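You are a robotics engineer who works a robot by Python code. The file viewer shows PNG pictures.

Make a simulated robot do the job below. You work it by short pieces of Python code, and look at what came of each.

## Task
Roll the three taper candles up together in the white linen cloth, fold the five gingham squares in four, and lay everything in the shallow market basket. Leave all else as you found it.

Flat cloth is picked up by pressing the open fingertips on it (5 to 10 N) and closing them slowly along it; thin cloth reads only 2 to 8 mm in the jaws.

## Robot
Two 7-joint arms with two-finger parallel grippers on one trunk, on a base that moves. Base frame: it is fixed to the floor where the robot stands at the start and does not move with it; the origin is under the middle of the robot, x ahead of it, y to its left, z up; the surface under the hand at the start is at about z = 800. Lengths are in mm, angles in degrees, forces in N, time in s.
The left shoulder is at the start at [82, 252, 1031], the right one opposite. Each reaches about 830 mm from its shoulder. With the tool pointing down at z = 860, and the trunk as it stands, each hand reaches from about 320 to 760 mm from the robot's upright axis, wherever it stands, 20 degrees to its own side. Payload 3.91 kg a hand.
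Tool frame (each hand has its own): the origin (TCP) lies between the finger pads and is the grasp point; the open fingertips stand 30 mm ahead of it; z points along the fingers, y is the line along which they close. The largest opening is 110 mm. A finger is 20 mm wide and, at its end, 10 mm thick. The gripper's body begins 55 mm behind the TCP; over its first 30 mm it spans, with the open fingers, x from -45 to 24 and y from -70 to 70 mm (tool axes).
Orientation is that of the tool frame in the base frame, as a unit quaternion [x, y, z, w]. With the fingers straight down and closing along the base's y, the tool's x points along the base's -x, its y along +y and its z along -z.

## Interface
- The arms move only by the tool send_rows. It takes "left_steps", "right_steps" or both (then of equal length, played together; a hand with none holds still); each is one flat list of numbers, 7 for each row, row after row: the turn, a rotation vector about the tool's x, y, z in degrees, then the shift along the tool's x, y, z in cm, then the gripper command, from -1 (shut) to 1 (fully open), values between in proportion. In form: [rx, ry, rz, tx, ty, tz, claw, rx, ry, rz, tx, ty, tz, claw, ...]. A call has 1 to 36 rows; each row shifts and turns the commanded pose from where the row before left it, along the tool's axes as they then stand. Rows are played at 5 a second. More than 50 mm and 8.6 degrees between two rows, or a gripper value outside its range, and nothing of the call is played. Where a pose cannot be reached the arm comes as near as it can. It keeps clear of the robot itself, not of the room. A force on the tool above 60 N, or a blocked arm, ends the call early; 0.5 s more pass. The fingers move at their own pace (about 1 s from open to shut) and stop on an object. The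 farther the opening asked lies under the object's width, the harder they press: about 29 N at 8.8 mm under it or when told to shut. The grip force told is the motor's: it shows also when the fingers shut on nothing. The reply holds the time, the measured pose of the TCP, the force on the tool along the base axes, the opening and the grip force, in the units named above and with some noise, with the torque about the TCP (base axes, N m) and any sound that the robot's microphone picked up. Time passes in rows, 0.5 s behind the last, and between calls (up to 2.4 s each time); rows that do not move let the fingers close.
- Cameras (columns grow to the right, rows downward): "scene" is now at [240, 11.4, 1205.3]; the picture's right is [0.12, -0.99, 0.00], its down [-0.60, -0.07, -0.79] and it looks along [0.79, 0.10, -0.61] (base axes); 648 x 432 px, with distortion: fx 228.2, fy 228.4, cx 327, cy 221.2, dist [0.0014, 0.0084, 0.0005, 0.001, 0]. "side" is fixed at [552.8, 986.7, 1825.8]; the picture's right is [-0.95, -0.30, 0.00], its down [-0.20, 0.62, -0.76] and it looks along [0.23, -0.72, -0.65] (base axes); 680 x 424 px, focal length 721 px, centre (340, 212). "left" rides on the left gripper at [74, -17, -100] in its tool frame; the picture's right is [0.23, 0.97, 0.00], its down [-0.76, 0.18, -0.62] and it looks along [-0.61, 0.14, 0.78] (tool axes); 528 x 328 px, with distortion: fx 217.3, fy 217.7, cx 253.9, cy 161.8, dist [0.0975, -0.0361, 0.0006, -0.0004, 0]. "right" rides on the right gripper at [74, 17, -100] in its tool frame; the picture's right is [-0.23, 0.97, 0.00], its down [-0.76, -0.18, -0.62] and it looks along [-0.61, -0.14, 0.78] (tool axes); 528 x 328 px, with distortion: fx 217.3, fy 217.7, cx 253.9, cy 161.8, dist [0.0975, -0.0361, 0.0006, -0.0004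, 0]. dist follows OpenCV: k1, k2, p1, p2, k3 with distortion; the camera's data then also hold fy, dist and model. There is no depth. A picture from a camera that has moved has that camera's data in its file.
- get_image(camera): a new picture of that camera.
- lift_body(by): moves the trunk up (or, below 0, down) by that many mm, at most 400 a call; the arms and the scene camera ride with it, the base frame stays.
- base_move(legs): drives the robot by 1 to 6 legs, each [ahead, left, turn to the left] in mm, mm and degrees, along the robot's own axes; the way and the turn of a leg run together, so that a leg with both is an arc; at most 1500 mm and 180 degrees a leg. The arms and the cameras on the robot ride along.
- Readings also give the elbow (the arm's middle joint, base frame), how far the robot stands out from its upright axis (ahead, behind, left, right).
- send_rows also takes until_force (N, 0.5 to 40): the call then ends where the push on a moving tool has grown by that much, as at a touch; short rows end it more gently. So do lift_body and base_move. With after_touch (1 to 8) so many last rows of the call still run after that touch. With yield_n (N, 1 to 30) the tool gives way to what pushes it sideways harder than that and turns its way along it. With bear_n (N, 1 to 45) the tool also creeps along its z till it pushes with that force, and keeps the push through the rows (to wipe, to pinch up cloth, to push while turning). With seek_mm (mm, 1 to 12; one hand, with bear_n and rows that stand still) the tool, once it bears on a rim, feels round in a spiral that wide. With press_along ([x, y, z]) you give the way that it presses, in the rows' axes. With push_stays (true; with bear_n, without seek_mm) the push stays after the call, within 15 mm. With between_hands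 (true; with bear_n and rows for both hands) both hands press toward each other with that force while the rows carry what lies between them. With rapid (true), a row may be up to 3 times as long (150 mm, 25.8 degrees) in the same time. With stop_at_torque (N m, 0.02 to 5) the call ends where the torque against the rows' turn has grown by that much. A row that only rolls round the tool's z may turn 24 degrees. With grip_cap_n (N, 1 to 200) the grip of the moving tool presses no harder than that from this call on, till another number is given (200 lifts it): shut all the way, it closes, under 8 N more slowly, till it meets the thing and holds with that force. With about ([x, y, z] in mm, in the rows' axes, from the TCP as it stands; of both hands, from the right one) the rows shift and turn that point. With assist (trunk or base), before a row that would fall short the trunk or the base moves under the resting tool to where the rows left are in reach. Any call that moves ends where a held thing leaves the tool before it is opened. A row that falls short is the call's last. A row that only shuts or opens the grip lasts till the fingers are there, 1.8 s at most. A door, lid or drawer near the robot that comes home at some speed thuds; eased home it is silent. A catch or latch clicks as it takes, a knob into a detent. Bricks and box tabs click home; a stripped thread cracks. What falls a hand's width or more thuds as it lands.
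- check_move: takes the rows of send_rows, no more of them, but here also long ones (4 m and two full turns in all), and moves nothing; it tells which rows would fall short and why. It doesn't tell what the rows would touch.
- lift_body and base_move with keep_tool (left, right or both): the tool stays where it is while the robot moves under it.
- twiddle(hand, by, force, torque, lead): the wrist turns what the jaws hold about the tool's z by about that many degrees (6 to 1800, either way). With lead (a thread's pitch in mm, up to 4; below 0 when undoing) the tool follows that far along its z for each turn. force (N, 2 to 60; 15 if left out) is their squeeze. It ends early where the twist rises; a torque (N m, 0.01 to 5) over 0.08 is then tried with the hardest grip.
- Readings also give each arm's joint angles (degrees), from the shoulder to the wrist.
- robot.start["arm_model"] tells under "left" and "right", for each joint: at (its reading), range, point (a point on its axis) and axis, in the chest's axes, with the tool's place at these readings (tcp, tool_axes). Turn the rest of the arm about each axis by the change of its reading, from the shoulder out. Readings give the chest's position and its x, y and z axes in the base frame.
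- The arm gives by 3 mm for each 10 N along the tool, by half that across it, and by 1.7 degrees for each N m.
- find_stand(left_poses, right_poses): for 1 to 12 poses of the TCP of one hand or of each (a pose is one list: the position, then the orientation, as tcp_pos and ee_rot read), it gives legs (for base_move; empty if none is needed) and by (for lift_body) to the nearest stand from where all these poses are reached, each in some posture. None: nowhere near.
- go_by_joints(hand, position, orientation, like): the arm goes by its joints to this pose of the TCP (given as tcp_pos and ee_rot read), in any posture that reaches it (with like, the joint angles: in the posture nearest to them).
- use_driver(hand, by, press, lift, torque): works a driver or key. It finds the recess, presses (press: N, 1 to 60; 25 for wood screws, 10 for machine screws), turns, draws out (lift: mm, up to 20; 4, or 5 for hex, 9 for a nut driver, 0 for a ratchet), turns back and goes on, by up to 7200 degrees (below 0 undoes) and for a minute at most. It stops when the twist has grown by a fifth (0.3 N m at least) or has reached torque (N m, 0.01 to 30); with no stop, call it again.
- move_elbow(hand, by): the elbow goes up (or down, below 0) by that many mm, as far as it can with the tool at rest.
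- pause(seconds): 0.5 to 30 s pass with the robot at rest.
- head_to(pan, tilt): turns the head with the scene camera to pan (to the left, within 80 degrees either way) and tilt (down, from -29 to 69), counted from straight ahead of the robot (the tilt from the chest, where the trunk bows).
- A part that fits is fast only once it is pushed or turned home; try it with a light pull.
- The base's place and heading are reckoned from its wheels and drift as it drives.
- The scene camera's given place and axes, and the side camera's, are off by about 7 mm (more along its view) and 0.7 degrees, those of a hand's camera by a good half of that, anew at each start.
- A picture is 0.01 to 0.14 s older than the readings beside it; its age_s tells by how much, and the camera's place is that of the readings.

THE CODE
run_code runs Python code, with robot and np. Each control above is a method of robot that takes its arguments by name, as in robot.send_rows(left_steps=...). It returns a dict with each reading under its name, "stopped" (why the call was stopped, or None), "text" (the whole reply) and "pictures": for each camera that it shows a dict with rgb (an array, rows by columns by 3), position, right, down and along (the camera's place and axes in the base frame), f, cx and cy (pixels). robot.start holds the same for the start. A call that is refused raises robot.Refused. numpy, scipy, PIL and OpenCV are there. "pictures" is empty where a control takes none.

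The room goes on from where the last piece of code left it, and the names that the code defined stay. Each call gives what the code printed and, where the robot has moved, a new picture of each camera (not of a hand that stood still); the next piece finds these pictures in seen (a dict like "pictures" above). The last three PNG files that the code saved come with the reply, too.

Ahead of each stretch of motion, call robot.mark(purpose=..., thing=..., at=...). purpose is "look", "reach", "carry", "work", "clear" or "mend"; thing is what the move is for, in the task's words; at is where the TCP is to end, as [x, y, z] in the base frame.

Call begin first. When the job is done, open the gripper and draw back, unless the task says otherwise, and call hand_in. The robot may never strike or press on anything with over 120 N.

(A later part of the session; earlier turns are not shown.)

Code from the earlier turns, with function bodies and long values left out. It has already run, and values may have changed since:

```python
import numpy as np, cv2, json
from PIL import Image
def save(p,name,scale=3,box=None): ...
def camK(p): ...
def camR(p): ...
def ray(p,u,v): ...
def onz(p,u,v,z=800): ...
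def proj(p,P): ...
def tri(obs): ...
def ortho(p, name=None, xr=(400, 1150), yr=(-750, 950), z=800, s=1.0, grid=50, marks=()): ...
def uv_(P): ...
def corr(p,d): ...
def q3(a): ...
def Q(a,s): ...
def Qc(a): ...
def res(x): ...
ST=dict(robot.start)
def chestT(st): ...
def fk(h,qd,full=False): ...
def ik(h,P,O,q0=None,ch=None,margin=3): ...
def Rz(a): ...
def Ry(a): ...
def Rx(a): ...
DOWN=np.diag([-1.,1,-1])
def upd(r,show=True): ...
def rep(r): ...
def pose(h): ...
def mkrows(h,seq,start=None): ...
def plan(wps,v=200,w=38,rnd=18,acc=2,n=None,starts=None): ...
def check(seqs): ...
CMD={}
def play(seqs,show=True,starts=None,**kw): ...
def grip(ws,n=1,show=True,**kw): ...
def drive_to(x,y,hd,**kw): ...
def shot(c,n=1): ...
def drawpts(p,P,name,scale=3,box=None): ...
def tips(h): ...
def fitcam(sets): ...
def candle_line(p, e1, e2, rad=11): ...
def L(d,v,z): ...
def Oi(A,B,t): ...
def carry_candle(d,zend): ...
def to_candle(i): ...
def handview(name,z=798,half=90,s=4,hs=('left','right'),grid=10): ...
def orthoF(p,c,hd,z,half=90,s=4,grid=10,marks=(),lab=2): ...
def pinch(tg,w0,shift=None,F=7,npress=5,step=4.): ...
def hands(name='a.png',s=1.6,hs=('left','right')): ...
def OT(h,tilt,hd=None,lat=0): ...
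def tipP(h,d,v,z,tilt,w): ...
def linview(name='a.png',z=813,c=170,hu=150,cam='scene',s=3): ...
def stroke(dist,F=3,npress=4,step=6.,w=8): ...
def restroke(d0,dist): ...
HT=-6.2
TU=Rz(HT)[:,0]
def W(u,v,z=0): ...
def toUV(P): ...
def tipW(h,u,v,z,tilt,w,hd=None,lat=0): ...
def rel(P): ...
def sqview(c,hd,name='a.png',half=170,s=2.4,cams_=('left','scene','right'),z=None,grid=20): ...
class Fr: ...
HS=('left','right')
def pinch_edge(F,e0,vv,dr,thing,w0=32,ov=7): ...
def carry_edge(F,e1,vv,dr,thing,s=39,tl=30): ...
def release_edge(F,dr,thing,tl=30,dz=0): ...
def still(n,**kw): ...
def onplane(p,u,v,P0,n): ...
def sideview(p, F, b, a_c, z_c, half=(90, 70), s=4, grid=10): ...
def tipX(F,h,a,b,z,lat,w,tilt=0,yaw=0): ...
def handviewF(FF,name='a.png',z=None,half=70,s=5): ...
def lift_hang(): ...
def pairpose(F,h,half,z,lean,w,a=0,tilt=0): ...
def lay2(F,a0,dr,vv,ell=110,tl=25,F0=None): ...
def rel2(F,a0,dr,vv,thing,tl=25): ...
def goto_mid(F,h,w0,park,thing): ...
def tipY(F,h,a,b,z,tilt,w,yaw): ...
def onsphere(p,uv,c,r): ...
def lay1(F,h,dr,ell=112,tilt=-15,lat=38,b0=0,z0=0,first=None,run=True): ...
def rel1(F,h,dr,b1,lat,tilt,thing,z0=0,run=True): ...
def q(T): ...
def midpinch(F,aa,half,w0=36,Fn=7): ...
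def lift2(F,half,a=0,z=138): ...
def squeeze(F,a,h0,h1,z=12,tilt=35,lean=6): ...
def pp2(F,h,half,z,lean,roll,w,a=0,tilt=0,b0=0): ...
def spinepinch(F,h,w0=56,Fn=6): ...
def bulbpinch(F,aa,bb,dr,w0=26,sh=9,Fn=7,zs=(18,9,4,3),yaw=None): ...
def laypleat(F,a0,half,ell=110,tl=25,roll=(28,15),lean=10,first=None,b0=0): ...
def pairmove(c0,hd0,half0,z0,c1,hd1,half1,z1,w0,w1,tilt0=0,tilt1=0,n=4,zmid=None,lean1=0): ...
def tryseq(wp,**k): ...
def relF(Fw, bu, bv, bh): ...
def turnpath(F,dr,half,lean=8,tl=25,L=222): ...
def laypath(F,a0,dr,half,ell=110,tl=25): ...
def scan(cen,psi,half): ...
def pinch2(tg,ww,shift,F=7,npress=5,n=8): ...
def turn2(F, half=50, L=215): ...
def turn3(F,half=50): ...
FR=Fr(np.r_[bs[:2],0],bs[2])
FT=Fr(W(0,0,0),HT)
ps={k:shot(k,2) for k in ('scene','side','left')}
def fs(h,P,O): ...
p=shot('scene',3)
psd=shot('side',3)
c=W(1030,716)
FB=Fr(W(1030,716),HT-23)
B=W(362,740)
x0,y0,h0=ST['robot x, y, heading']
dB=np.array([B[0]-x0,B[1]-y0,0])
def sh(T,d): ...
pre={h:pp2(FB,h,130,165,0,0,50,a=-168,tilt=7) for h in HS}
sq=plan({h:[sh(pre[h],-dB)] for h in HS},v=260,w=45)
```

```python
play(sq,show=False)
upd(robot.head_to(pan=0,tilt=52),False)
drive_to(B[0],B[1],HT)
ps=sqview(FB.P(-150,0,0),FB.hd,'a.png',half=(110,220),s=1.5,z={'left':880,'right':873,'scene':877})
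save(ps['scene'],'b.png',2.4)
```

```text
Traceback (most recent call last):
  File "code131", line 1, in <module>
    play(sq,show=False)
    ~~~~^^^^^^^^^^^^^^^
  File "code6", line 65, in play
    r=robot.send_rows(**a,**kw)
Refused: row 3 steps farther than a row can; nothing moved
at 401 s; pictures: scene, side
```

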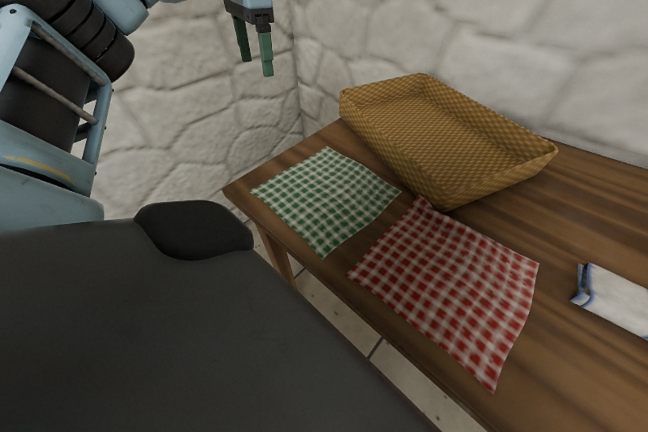

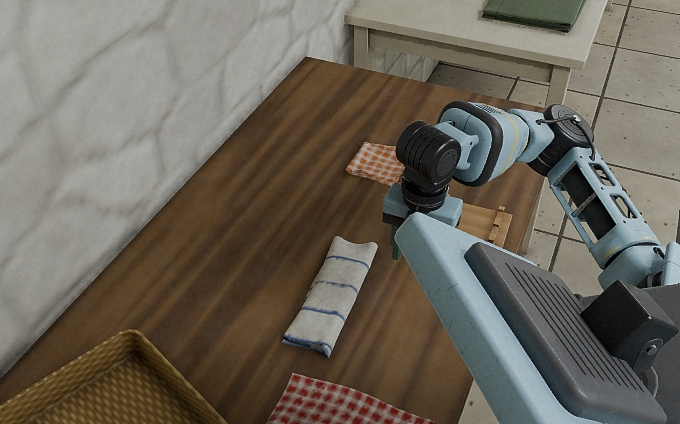

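```python
sq=plan({h:[sh(pre[h],-dB)] for h in HS},v=240,w=41)
play(sq,show=False)
upd(robot.head_to(pan=0,tilt=52),False)
drive_to(B[0],B[1],HT)
ps=sqview(FB.P(-150,0,0),FB.hd,'a.png',half=(110,220),s=1.5,z={'left':880,'right':873,'scene':877})
save(ps['scene'],'b.png',2.4)
```

```text
t=413.1 stop=stopped in leg 1: the robot was blocked (the scanner: something stands in the base's way); the commanded pose is now the measured one
  l [1001.7, 773.5, 999.3] w=51.4 gf=0.0 F=[-0.6, -0.5, -0.3] T=[0.06, -0.08, 0.01]
  r [875.7, 546.1, 992.2] w=49.4 gf=0.0 F=[-0.2, 0.2, -0.1] T=[-0.01, -0.04, -0.01]
  stops so far: 1
  stopped in leg 1: the robot was blocked (the scanner: something stands in the base's way); the commanded pose is now the measured one
[429.6, 668.7, -6.5] [620.0, 320.0, 490.0, 420.0]
at 413 s; pictures: scene, right, left, side, a.png, b.png
```

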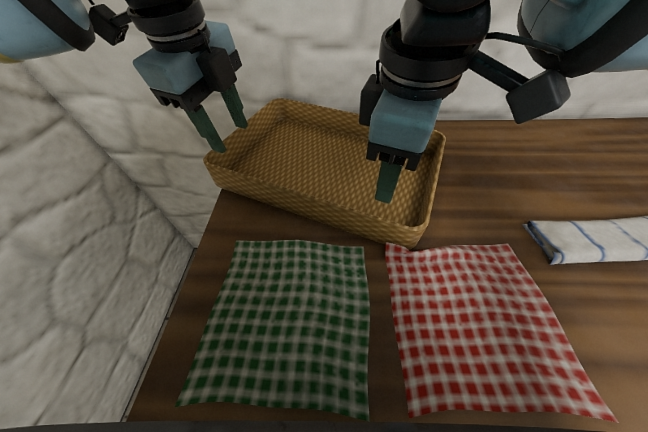

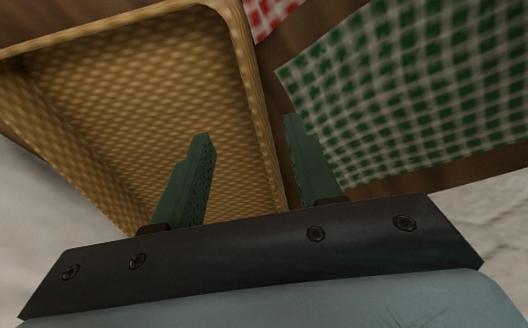

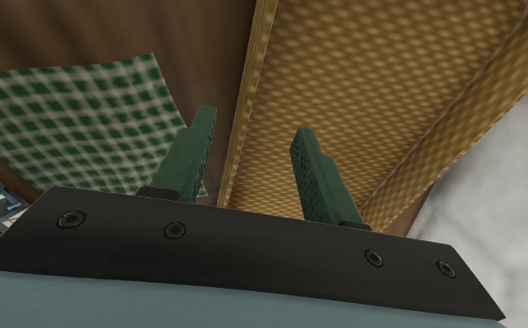

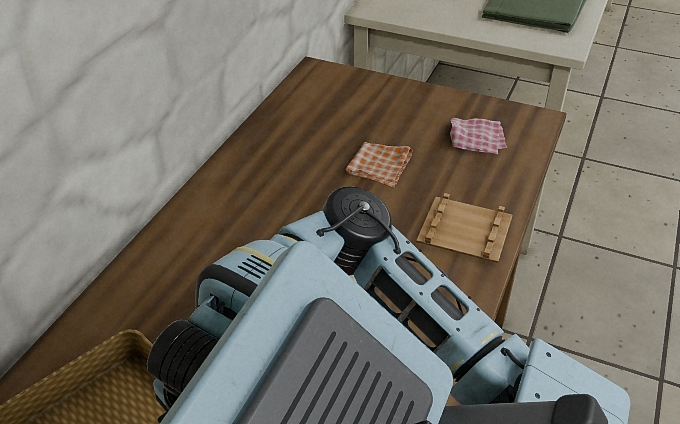

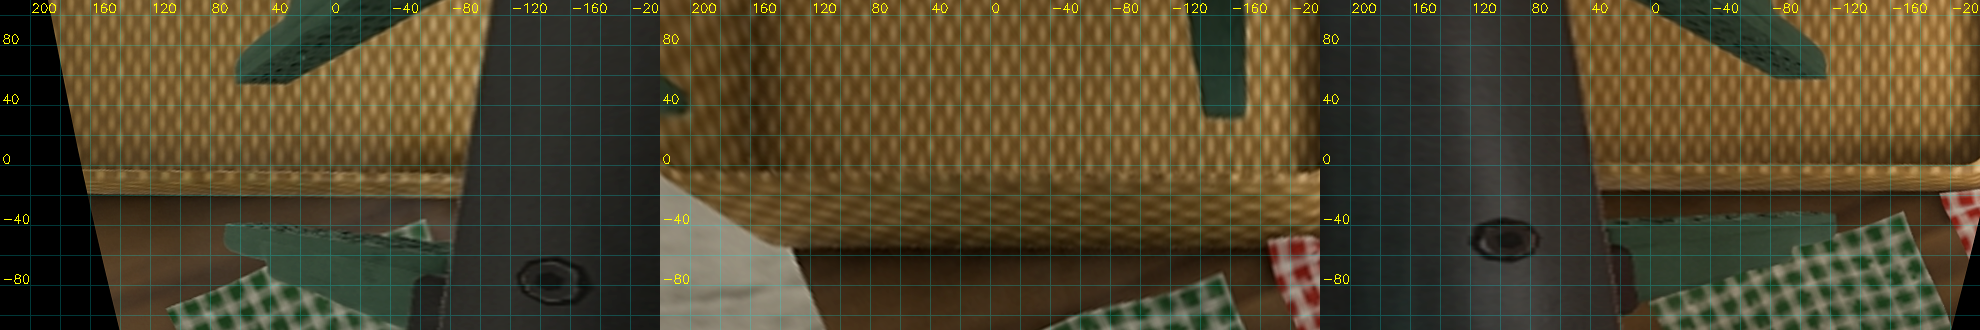

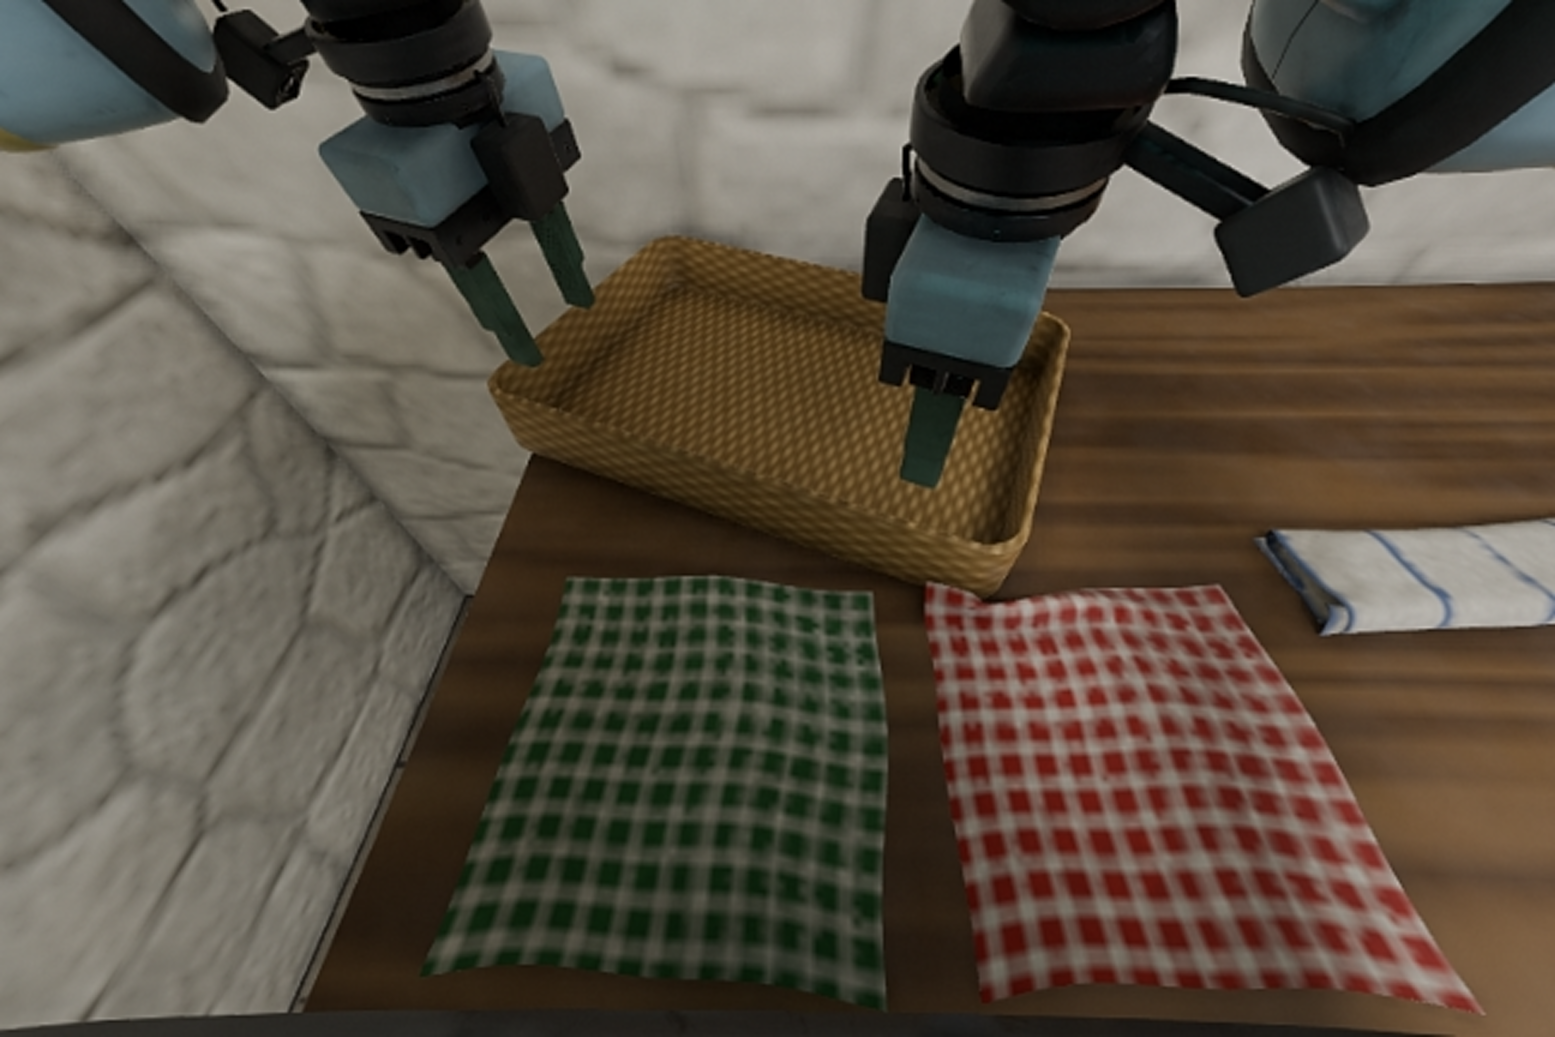

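```python
aw={'left':-150,'right':-147}
g={h:pp2(FB,h,130,27,0,0,40,a=aw[h],tilt=7) for h in HS}
robot.mark(purpose='mend',thing='basket (take it by its near wall)',at=list(g['left'][0]))
sq=plan({h:[pp2(FB,h,130,90,0,0,44,a=aw[h]-8,tilt=7),g[h]] for h in HS},v=[140,90]); print(check(sq))
r=play(sq)
if not r['stopped']:
    r=grip({h:[20,10,0,0] for h in HS},grip_cap_n=22)
hands('a.png',1.8)
```

```text
every row is in reach
t=415.1 stop=None
  l [1030.7, 789.2, 861.3] w=42.2 gf=0.0 F=[-0.7, -0.6, -0.1] T=[0.08, -0.1, 0.01]
  r [906.7, 561.0, 854.2] w=40.3 gf=0.1 F=[-0.3, 0.2, 0.1] T=[-0.01, -0.05, 0.0]
  left joints allow a turn about the tool's z of: [110.0, -230.0]
  right joints allow a turn about the tool's z of: [150.0, -180.0]
  stops so far: 1
t=417.5 stop=None
  l [1029.0, 789.2, 861.8] w=11.0 gf=18.4 F=[-3.1, 2.0, 0.3] T=[0.35, 0.61, 0.06]
  r [905.2, 560.9, 854.5] w=10.6 gf=18.9 F=[-3.2, -0.3, 0.0] T=[0.37, 0.66, 0.05]
  left_mean force: [-1.89, 0.16, 0.22]
  right_mean force: [-1.52, 0.26, 0.06]
  left joints allow a turn about the tool's z of: [110.0, -230.0]
  right joints allow a turn about the tool's z of: [150.0, -180.0]
  stops so far: 1
at 417 s; pictures: scene, right, left, side, a.png
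```

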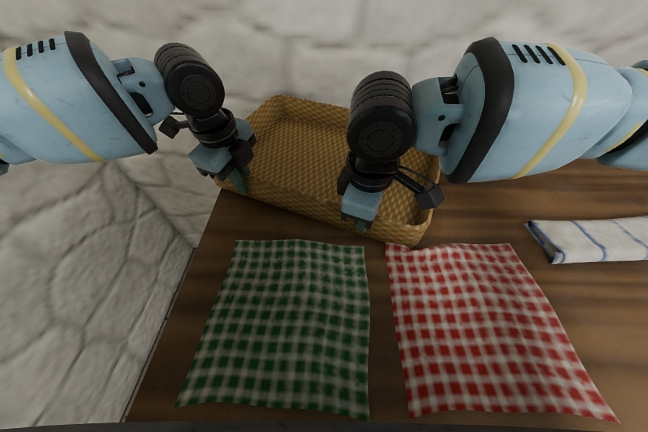

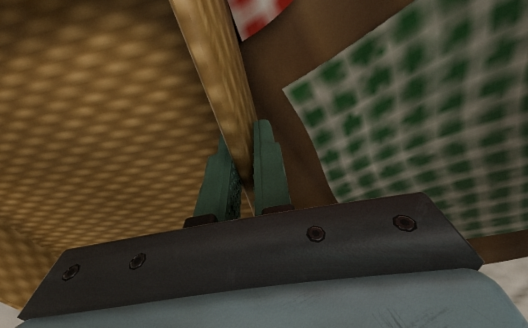

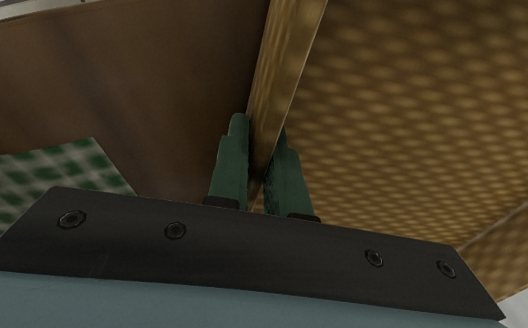

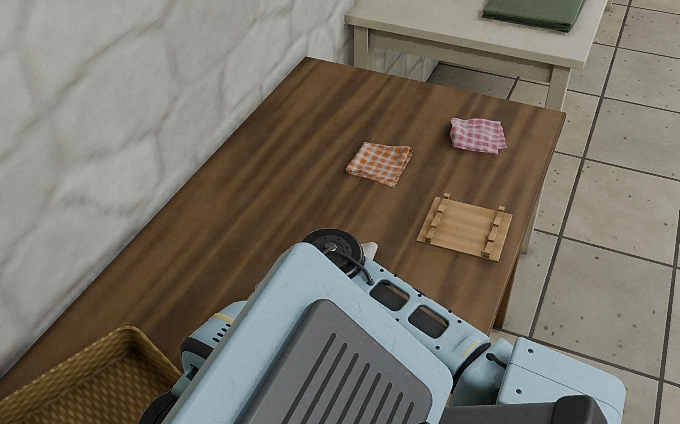

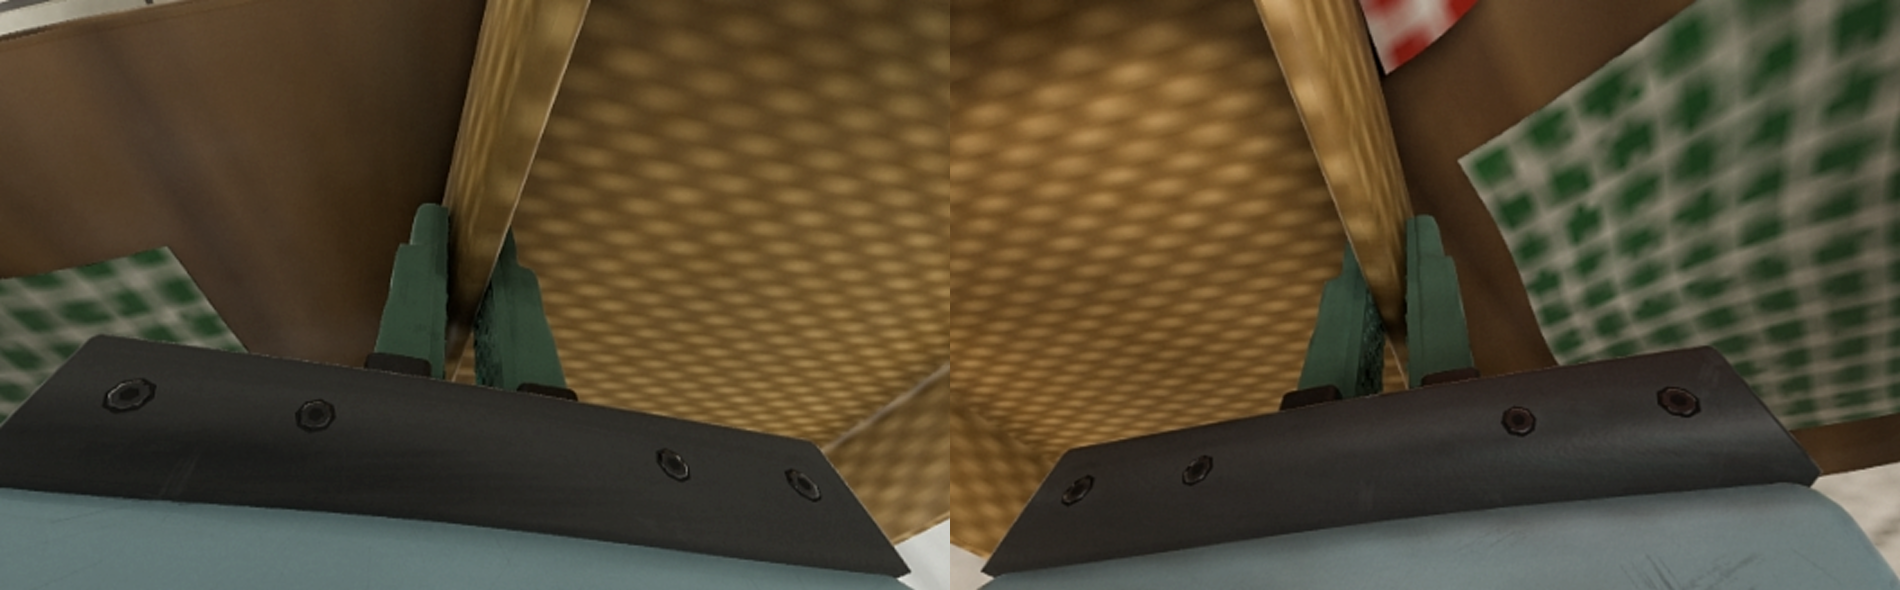

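```python
robot.mark(purpose='mend',thing='basket (lift and carry it back to its place)',at=list(pp2(FT,'left',130,100,0,0,0,a=915,tilt=7,b0=711)[0]))
sq={h:[pp2(FB,h,130,z,0,0,0,a=aw[h],tilt=7) for z in (27,27,30,36,44,52,60,64,64,64)] for h in HS}
r=play(sq,grip_cap_n=200)
save(shot('scene',2),'a.png',2.4)
```

```text
t=419.6 stop=None
  l [1029.2, 789.4, 895.2] w=11.7 gf=21.2 F=[-6.2, 0.6, -4.9] T=[0.18, 0.97, 0.23]
  r [906.1, 561.2, 890.1] w=11.5 gf=21.7 F=[-2.7, 0.2, -2.9] T=[0.31, 0.98, 0.2]
  left_mean force: [-6.53, 0.51, -4.64]
  right_mean force: [-2.48, 0.31, -2.87]
  left joints allow a turn about the tool's z of: [110.0, -230.0]
  right joints allow a turn about the tool's z of: [150.0, -180.0]
  stops so far: 1
at 420 s; pictures: scene, right, left, side, a.png
```

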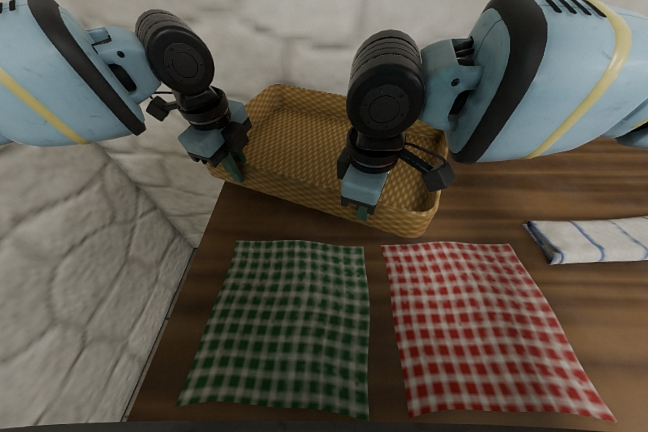

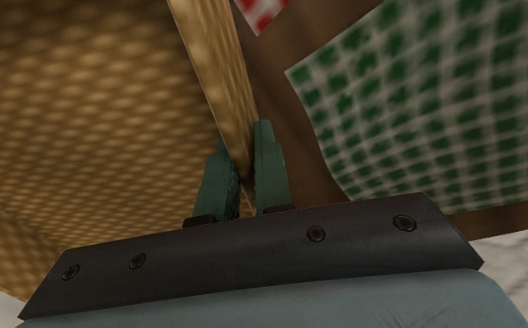

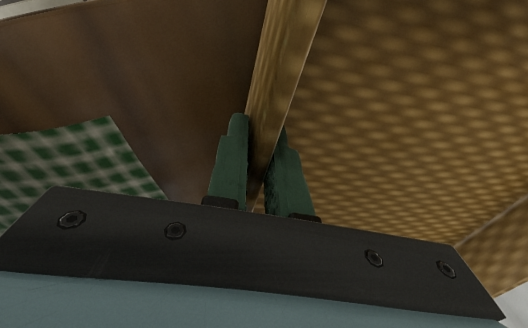

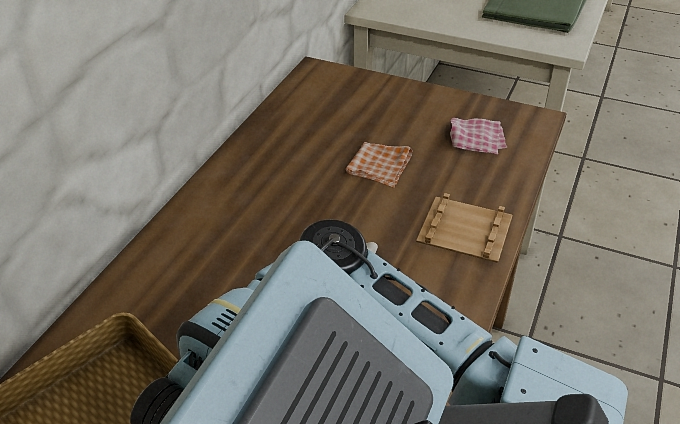

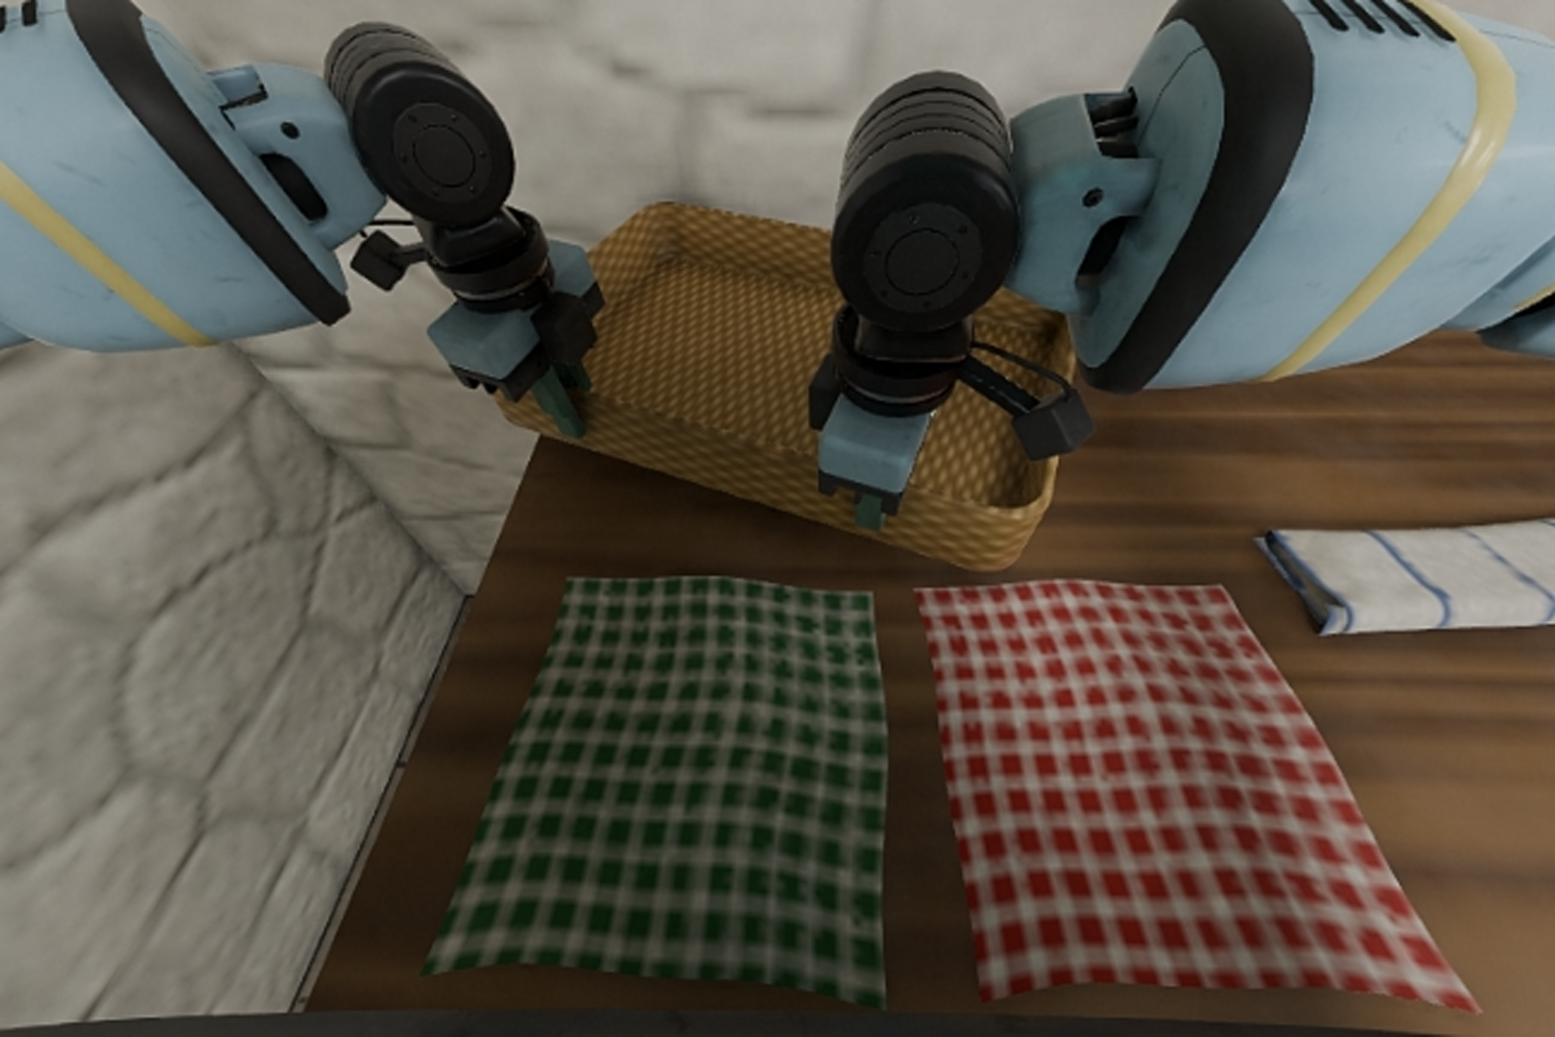

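```python
def bpose(c,hd,z,w=0,tilt=7):
    F=Fr(c,hd); return {h:pp2(F,h,130,z,0,0,w,a=aw[h],tilt=tilt) for h in HS}
c0=W(1030,716); c1=W(1066,711)
wp={h:[] for h in HS}
for t,c,z in [(.15,W(1016,716),70),(.4,W(1024,715),80),(.7,W(1045,713),88),(1,c1,92)]:
    b=bpose(c,HT-23*(1-t),z)
    for h in HS: wp[h].append(b[h])
sq=plan(wp,v=90,w=16,starts={h:CMD[h] for h in HS}); print(len(sq['left']),check(sq))
r=play(sq,starts={h:CMD[h] for h in HS})
save(shot('scene',2),'a.png',2.4)
```

```text
10 every row is in reach
t=422.0 stop=None
  l [998.6, 738.5, 925.5] w=8.0 gf=10.2 F=[-0.1, 1.4, -2.4] T=[0.13, 0.18, 0.02]
  r [972.1, 478.8, 922.1] w=8.0 gf=11.6 F=[-0.7, -1.8, -1.9] T=[0.0, 0.42, 0.03]
  left joints allow a turn about the tool's z of: [140.0, -190.0]
  right joints allow a turn about the tool's z of: [200.0, -140.0]
  stops so far: 1
at 422 s; pictures: scene, right, left, side, a.png
```

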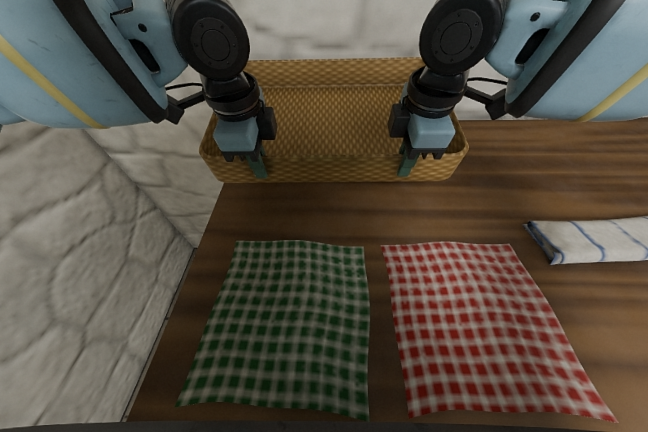

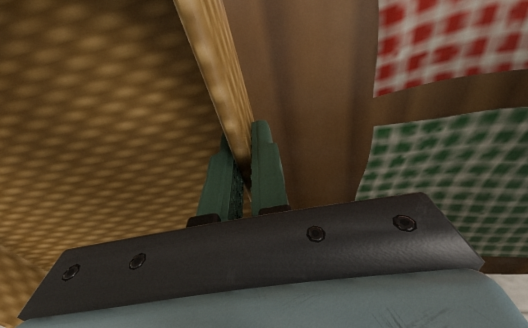

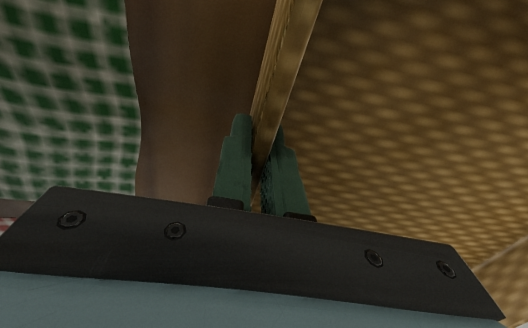

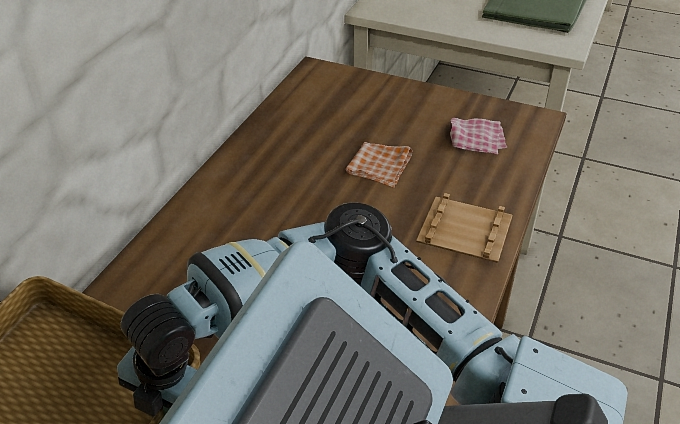

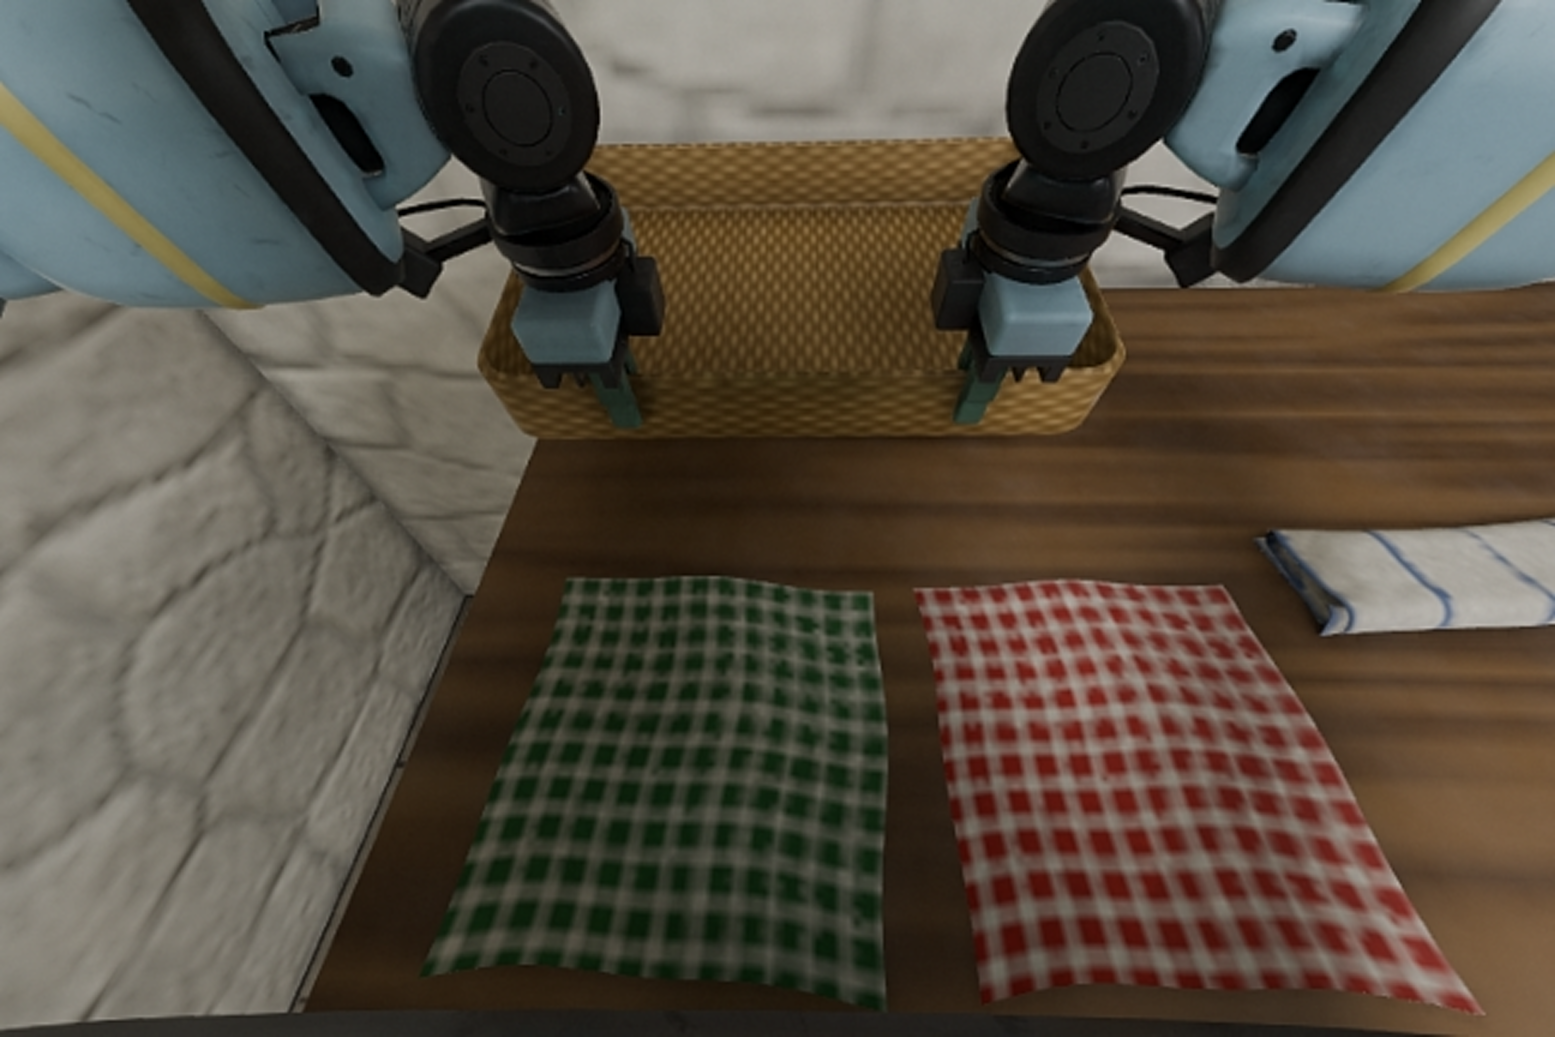

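```python
B=W(355,320)
robot.mark(purpose='mend',thing='basket (back to its place)',at=list(bpose(W(1100,200),HT,27)['left'][0]))
drive_to(B[0],B[1],HT)
ps={k:shot(k,2) for k in('scene','side')}
save(ps['scene'],'a.png',2.4); save(ps['side'],'b.png',2.2)
```

```text
t=426.1 stop=None
  l [955.6, 340.0, 925.2] w=8.0 gf=9.8 F=[-0.2, 2.4, -2.1] T=[0.06, 0.16, 0.05]
  r [928.9, 80.5, 921.9] w=8.0 gf=12.1 F=[-0.9, -2.3, -2.5] T=[0.01, 0.42, 0.04]
  stops so far: 1
[389.9, 271.3, -6.8] [610.0, 320.0, 460.0, 460.0]
at 426 s; pictures: scene, right, left, side, a.png, b.png
```

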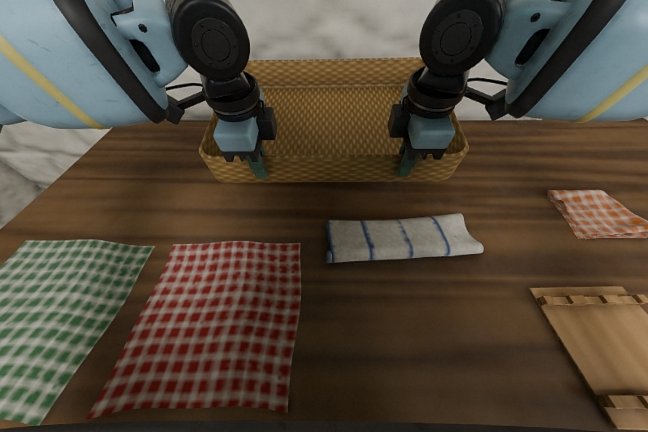

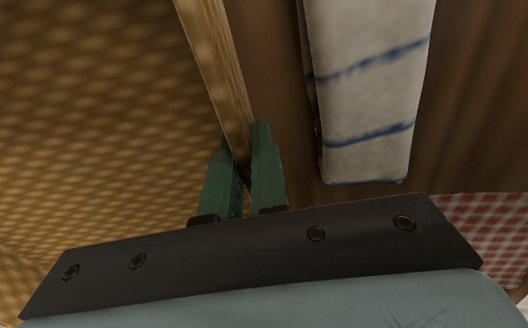

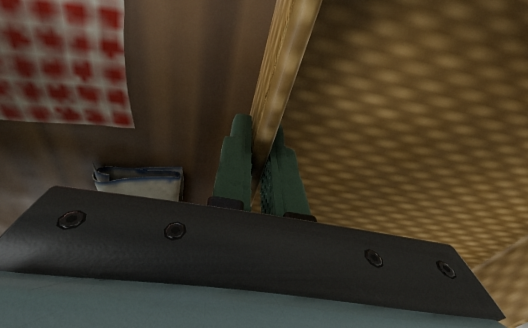

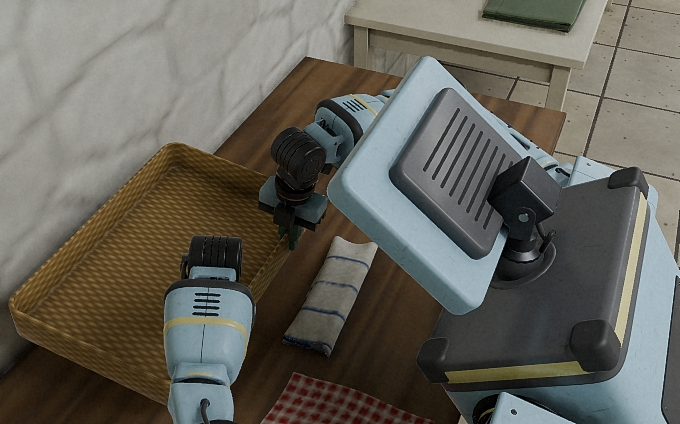

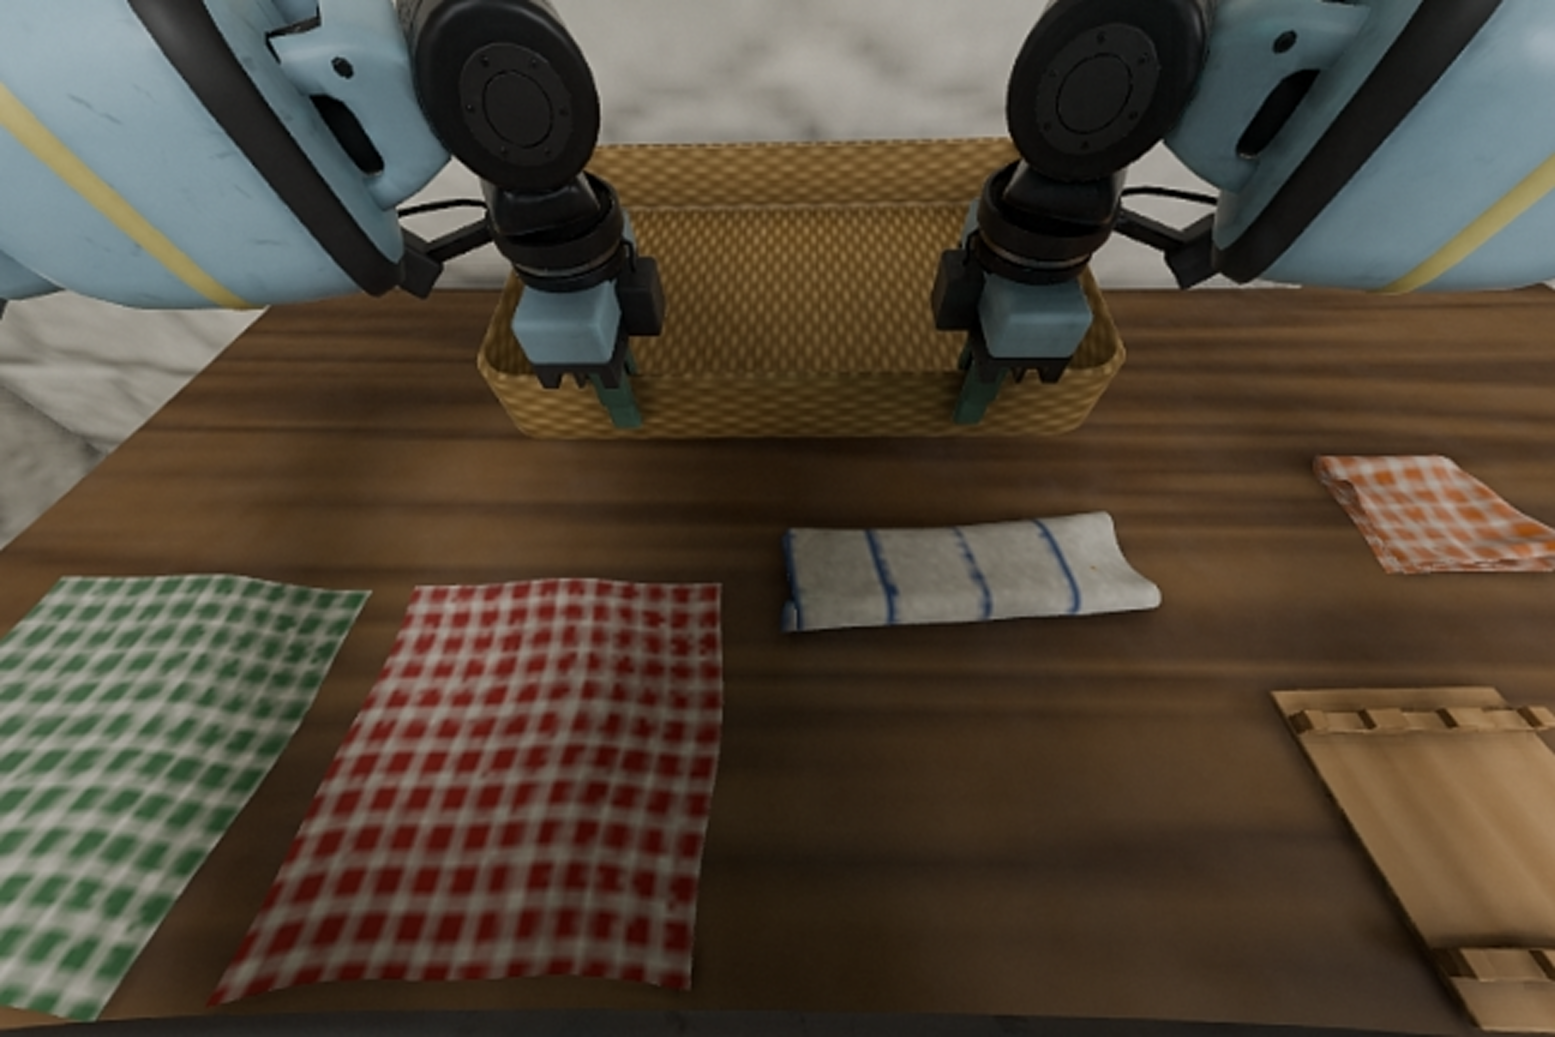

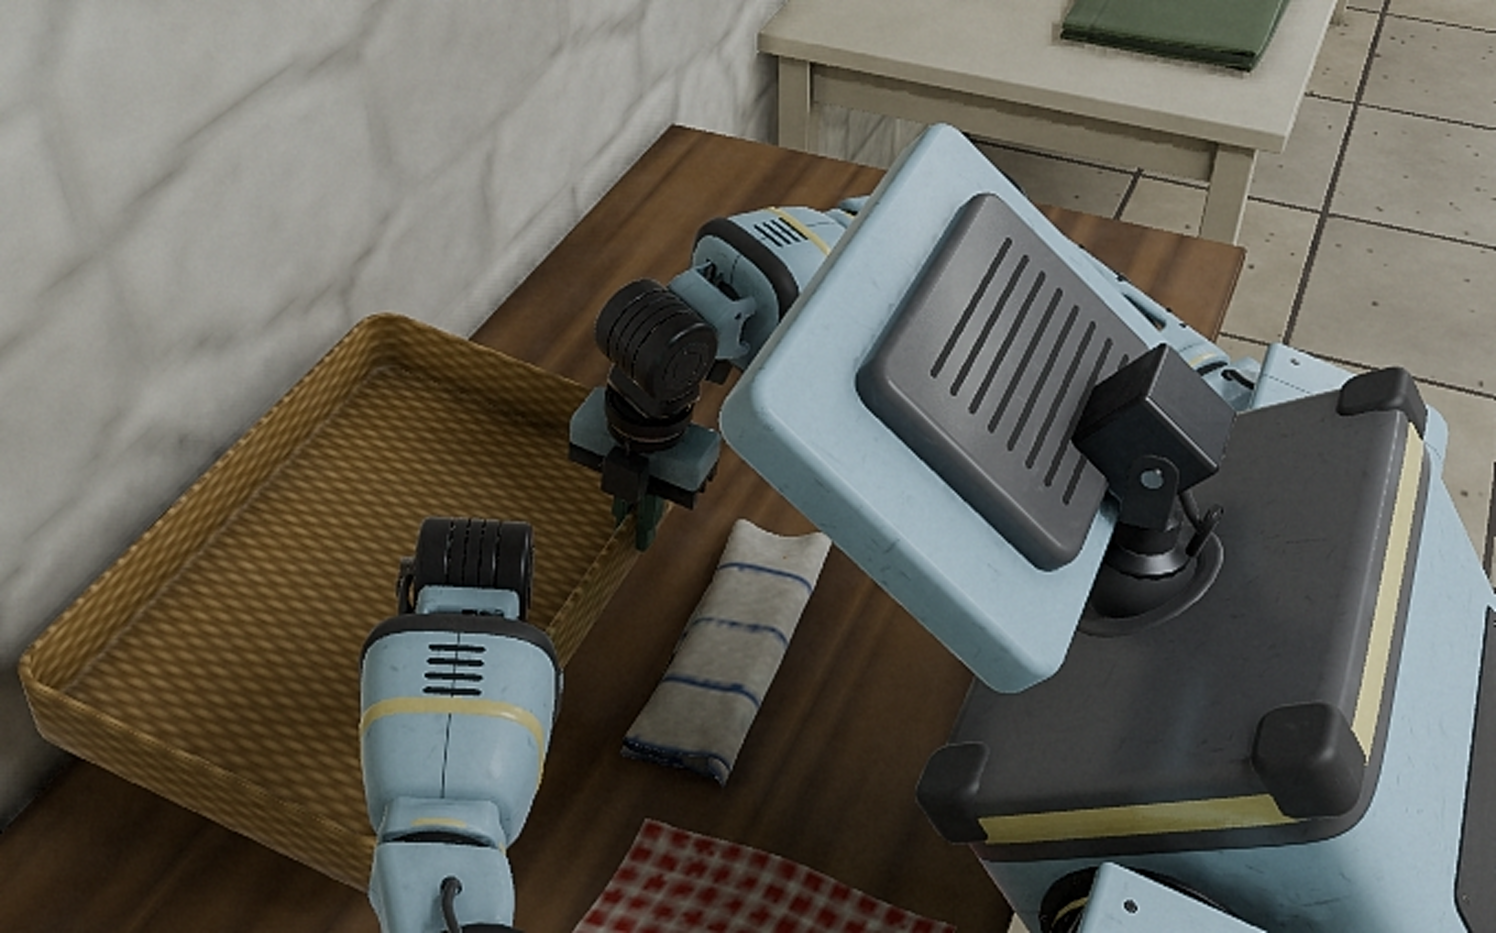

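```python
p=ps['scene']
def onu(p,x,y,u):
    o,d=ray(p,x,y); t=(u-o@TU)/(d@TU); return o+d*t
print('near rim',onu(p,800/2.4,372/2.4,906).round(), 'far rim',onu(p,800/2.4,141/2.4,1222).round())
for nm,(x,y) in dict(rack=(1271,691),rollNL=(783,632),rollNR=(1160,606),redFR=(722,583),redNR=(690,990),wall=(1300,289)).items(): print(nm,toUV(onz(p,x/2.4,y/2.4,812 if nm=='rack' else 803)).round())
print([toUV(pose(h)[0]).round(1) for h in HS])
for nm,(x,y) in dict(rack=(1271,691)).items(): pass
p0=robot.start['pictures']['scene']; save(p0,'a.png',2.4)
```

```text
near rim [934. 206. 943.] far rim [1247.  168.  984.]
rack [725. -20.]
rollNL [773. 318.]
rollNR [797.  21.]
redFR [817. 368.]
redNR [564. 367.]
wall [1264. -347.]
[array([913.3, 441.2]), array([914.8, 180.3])]
at 426 s; pictures: a.png
```

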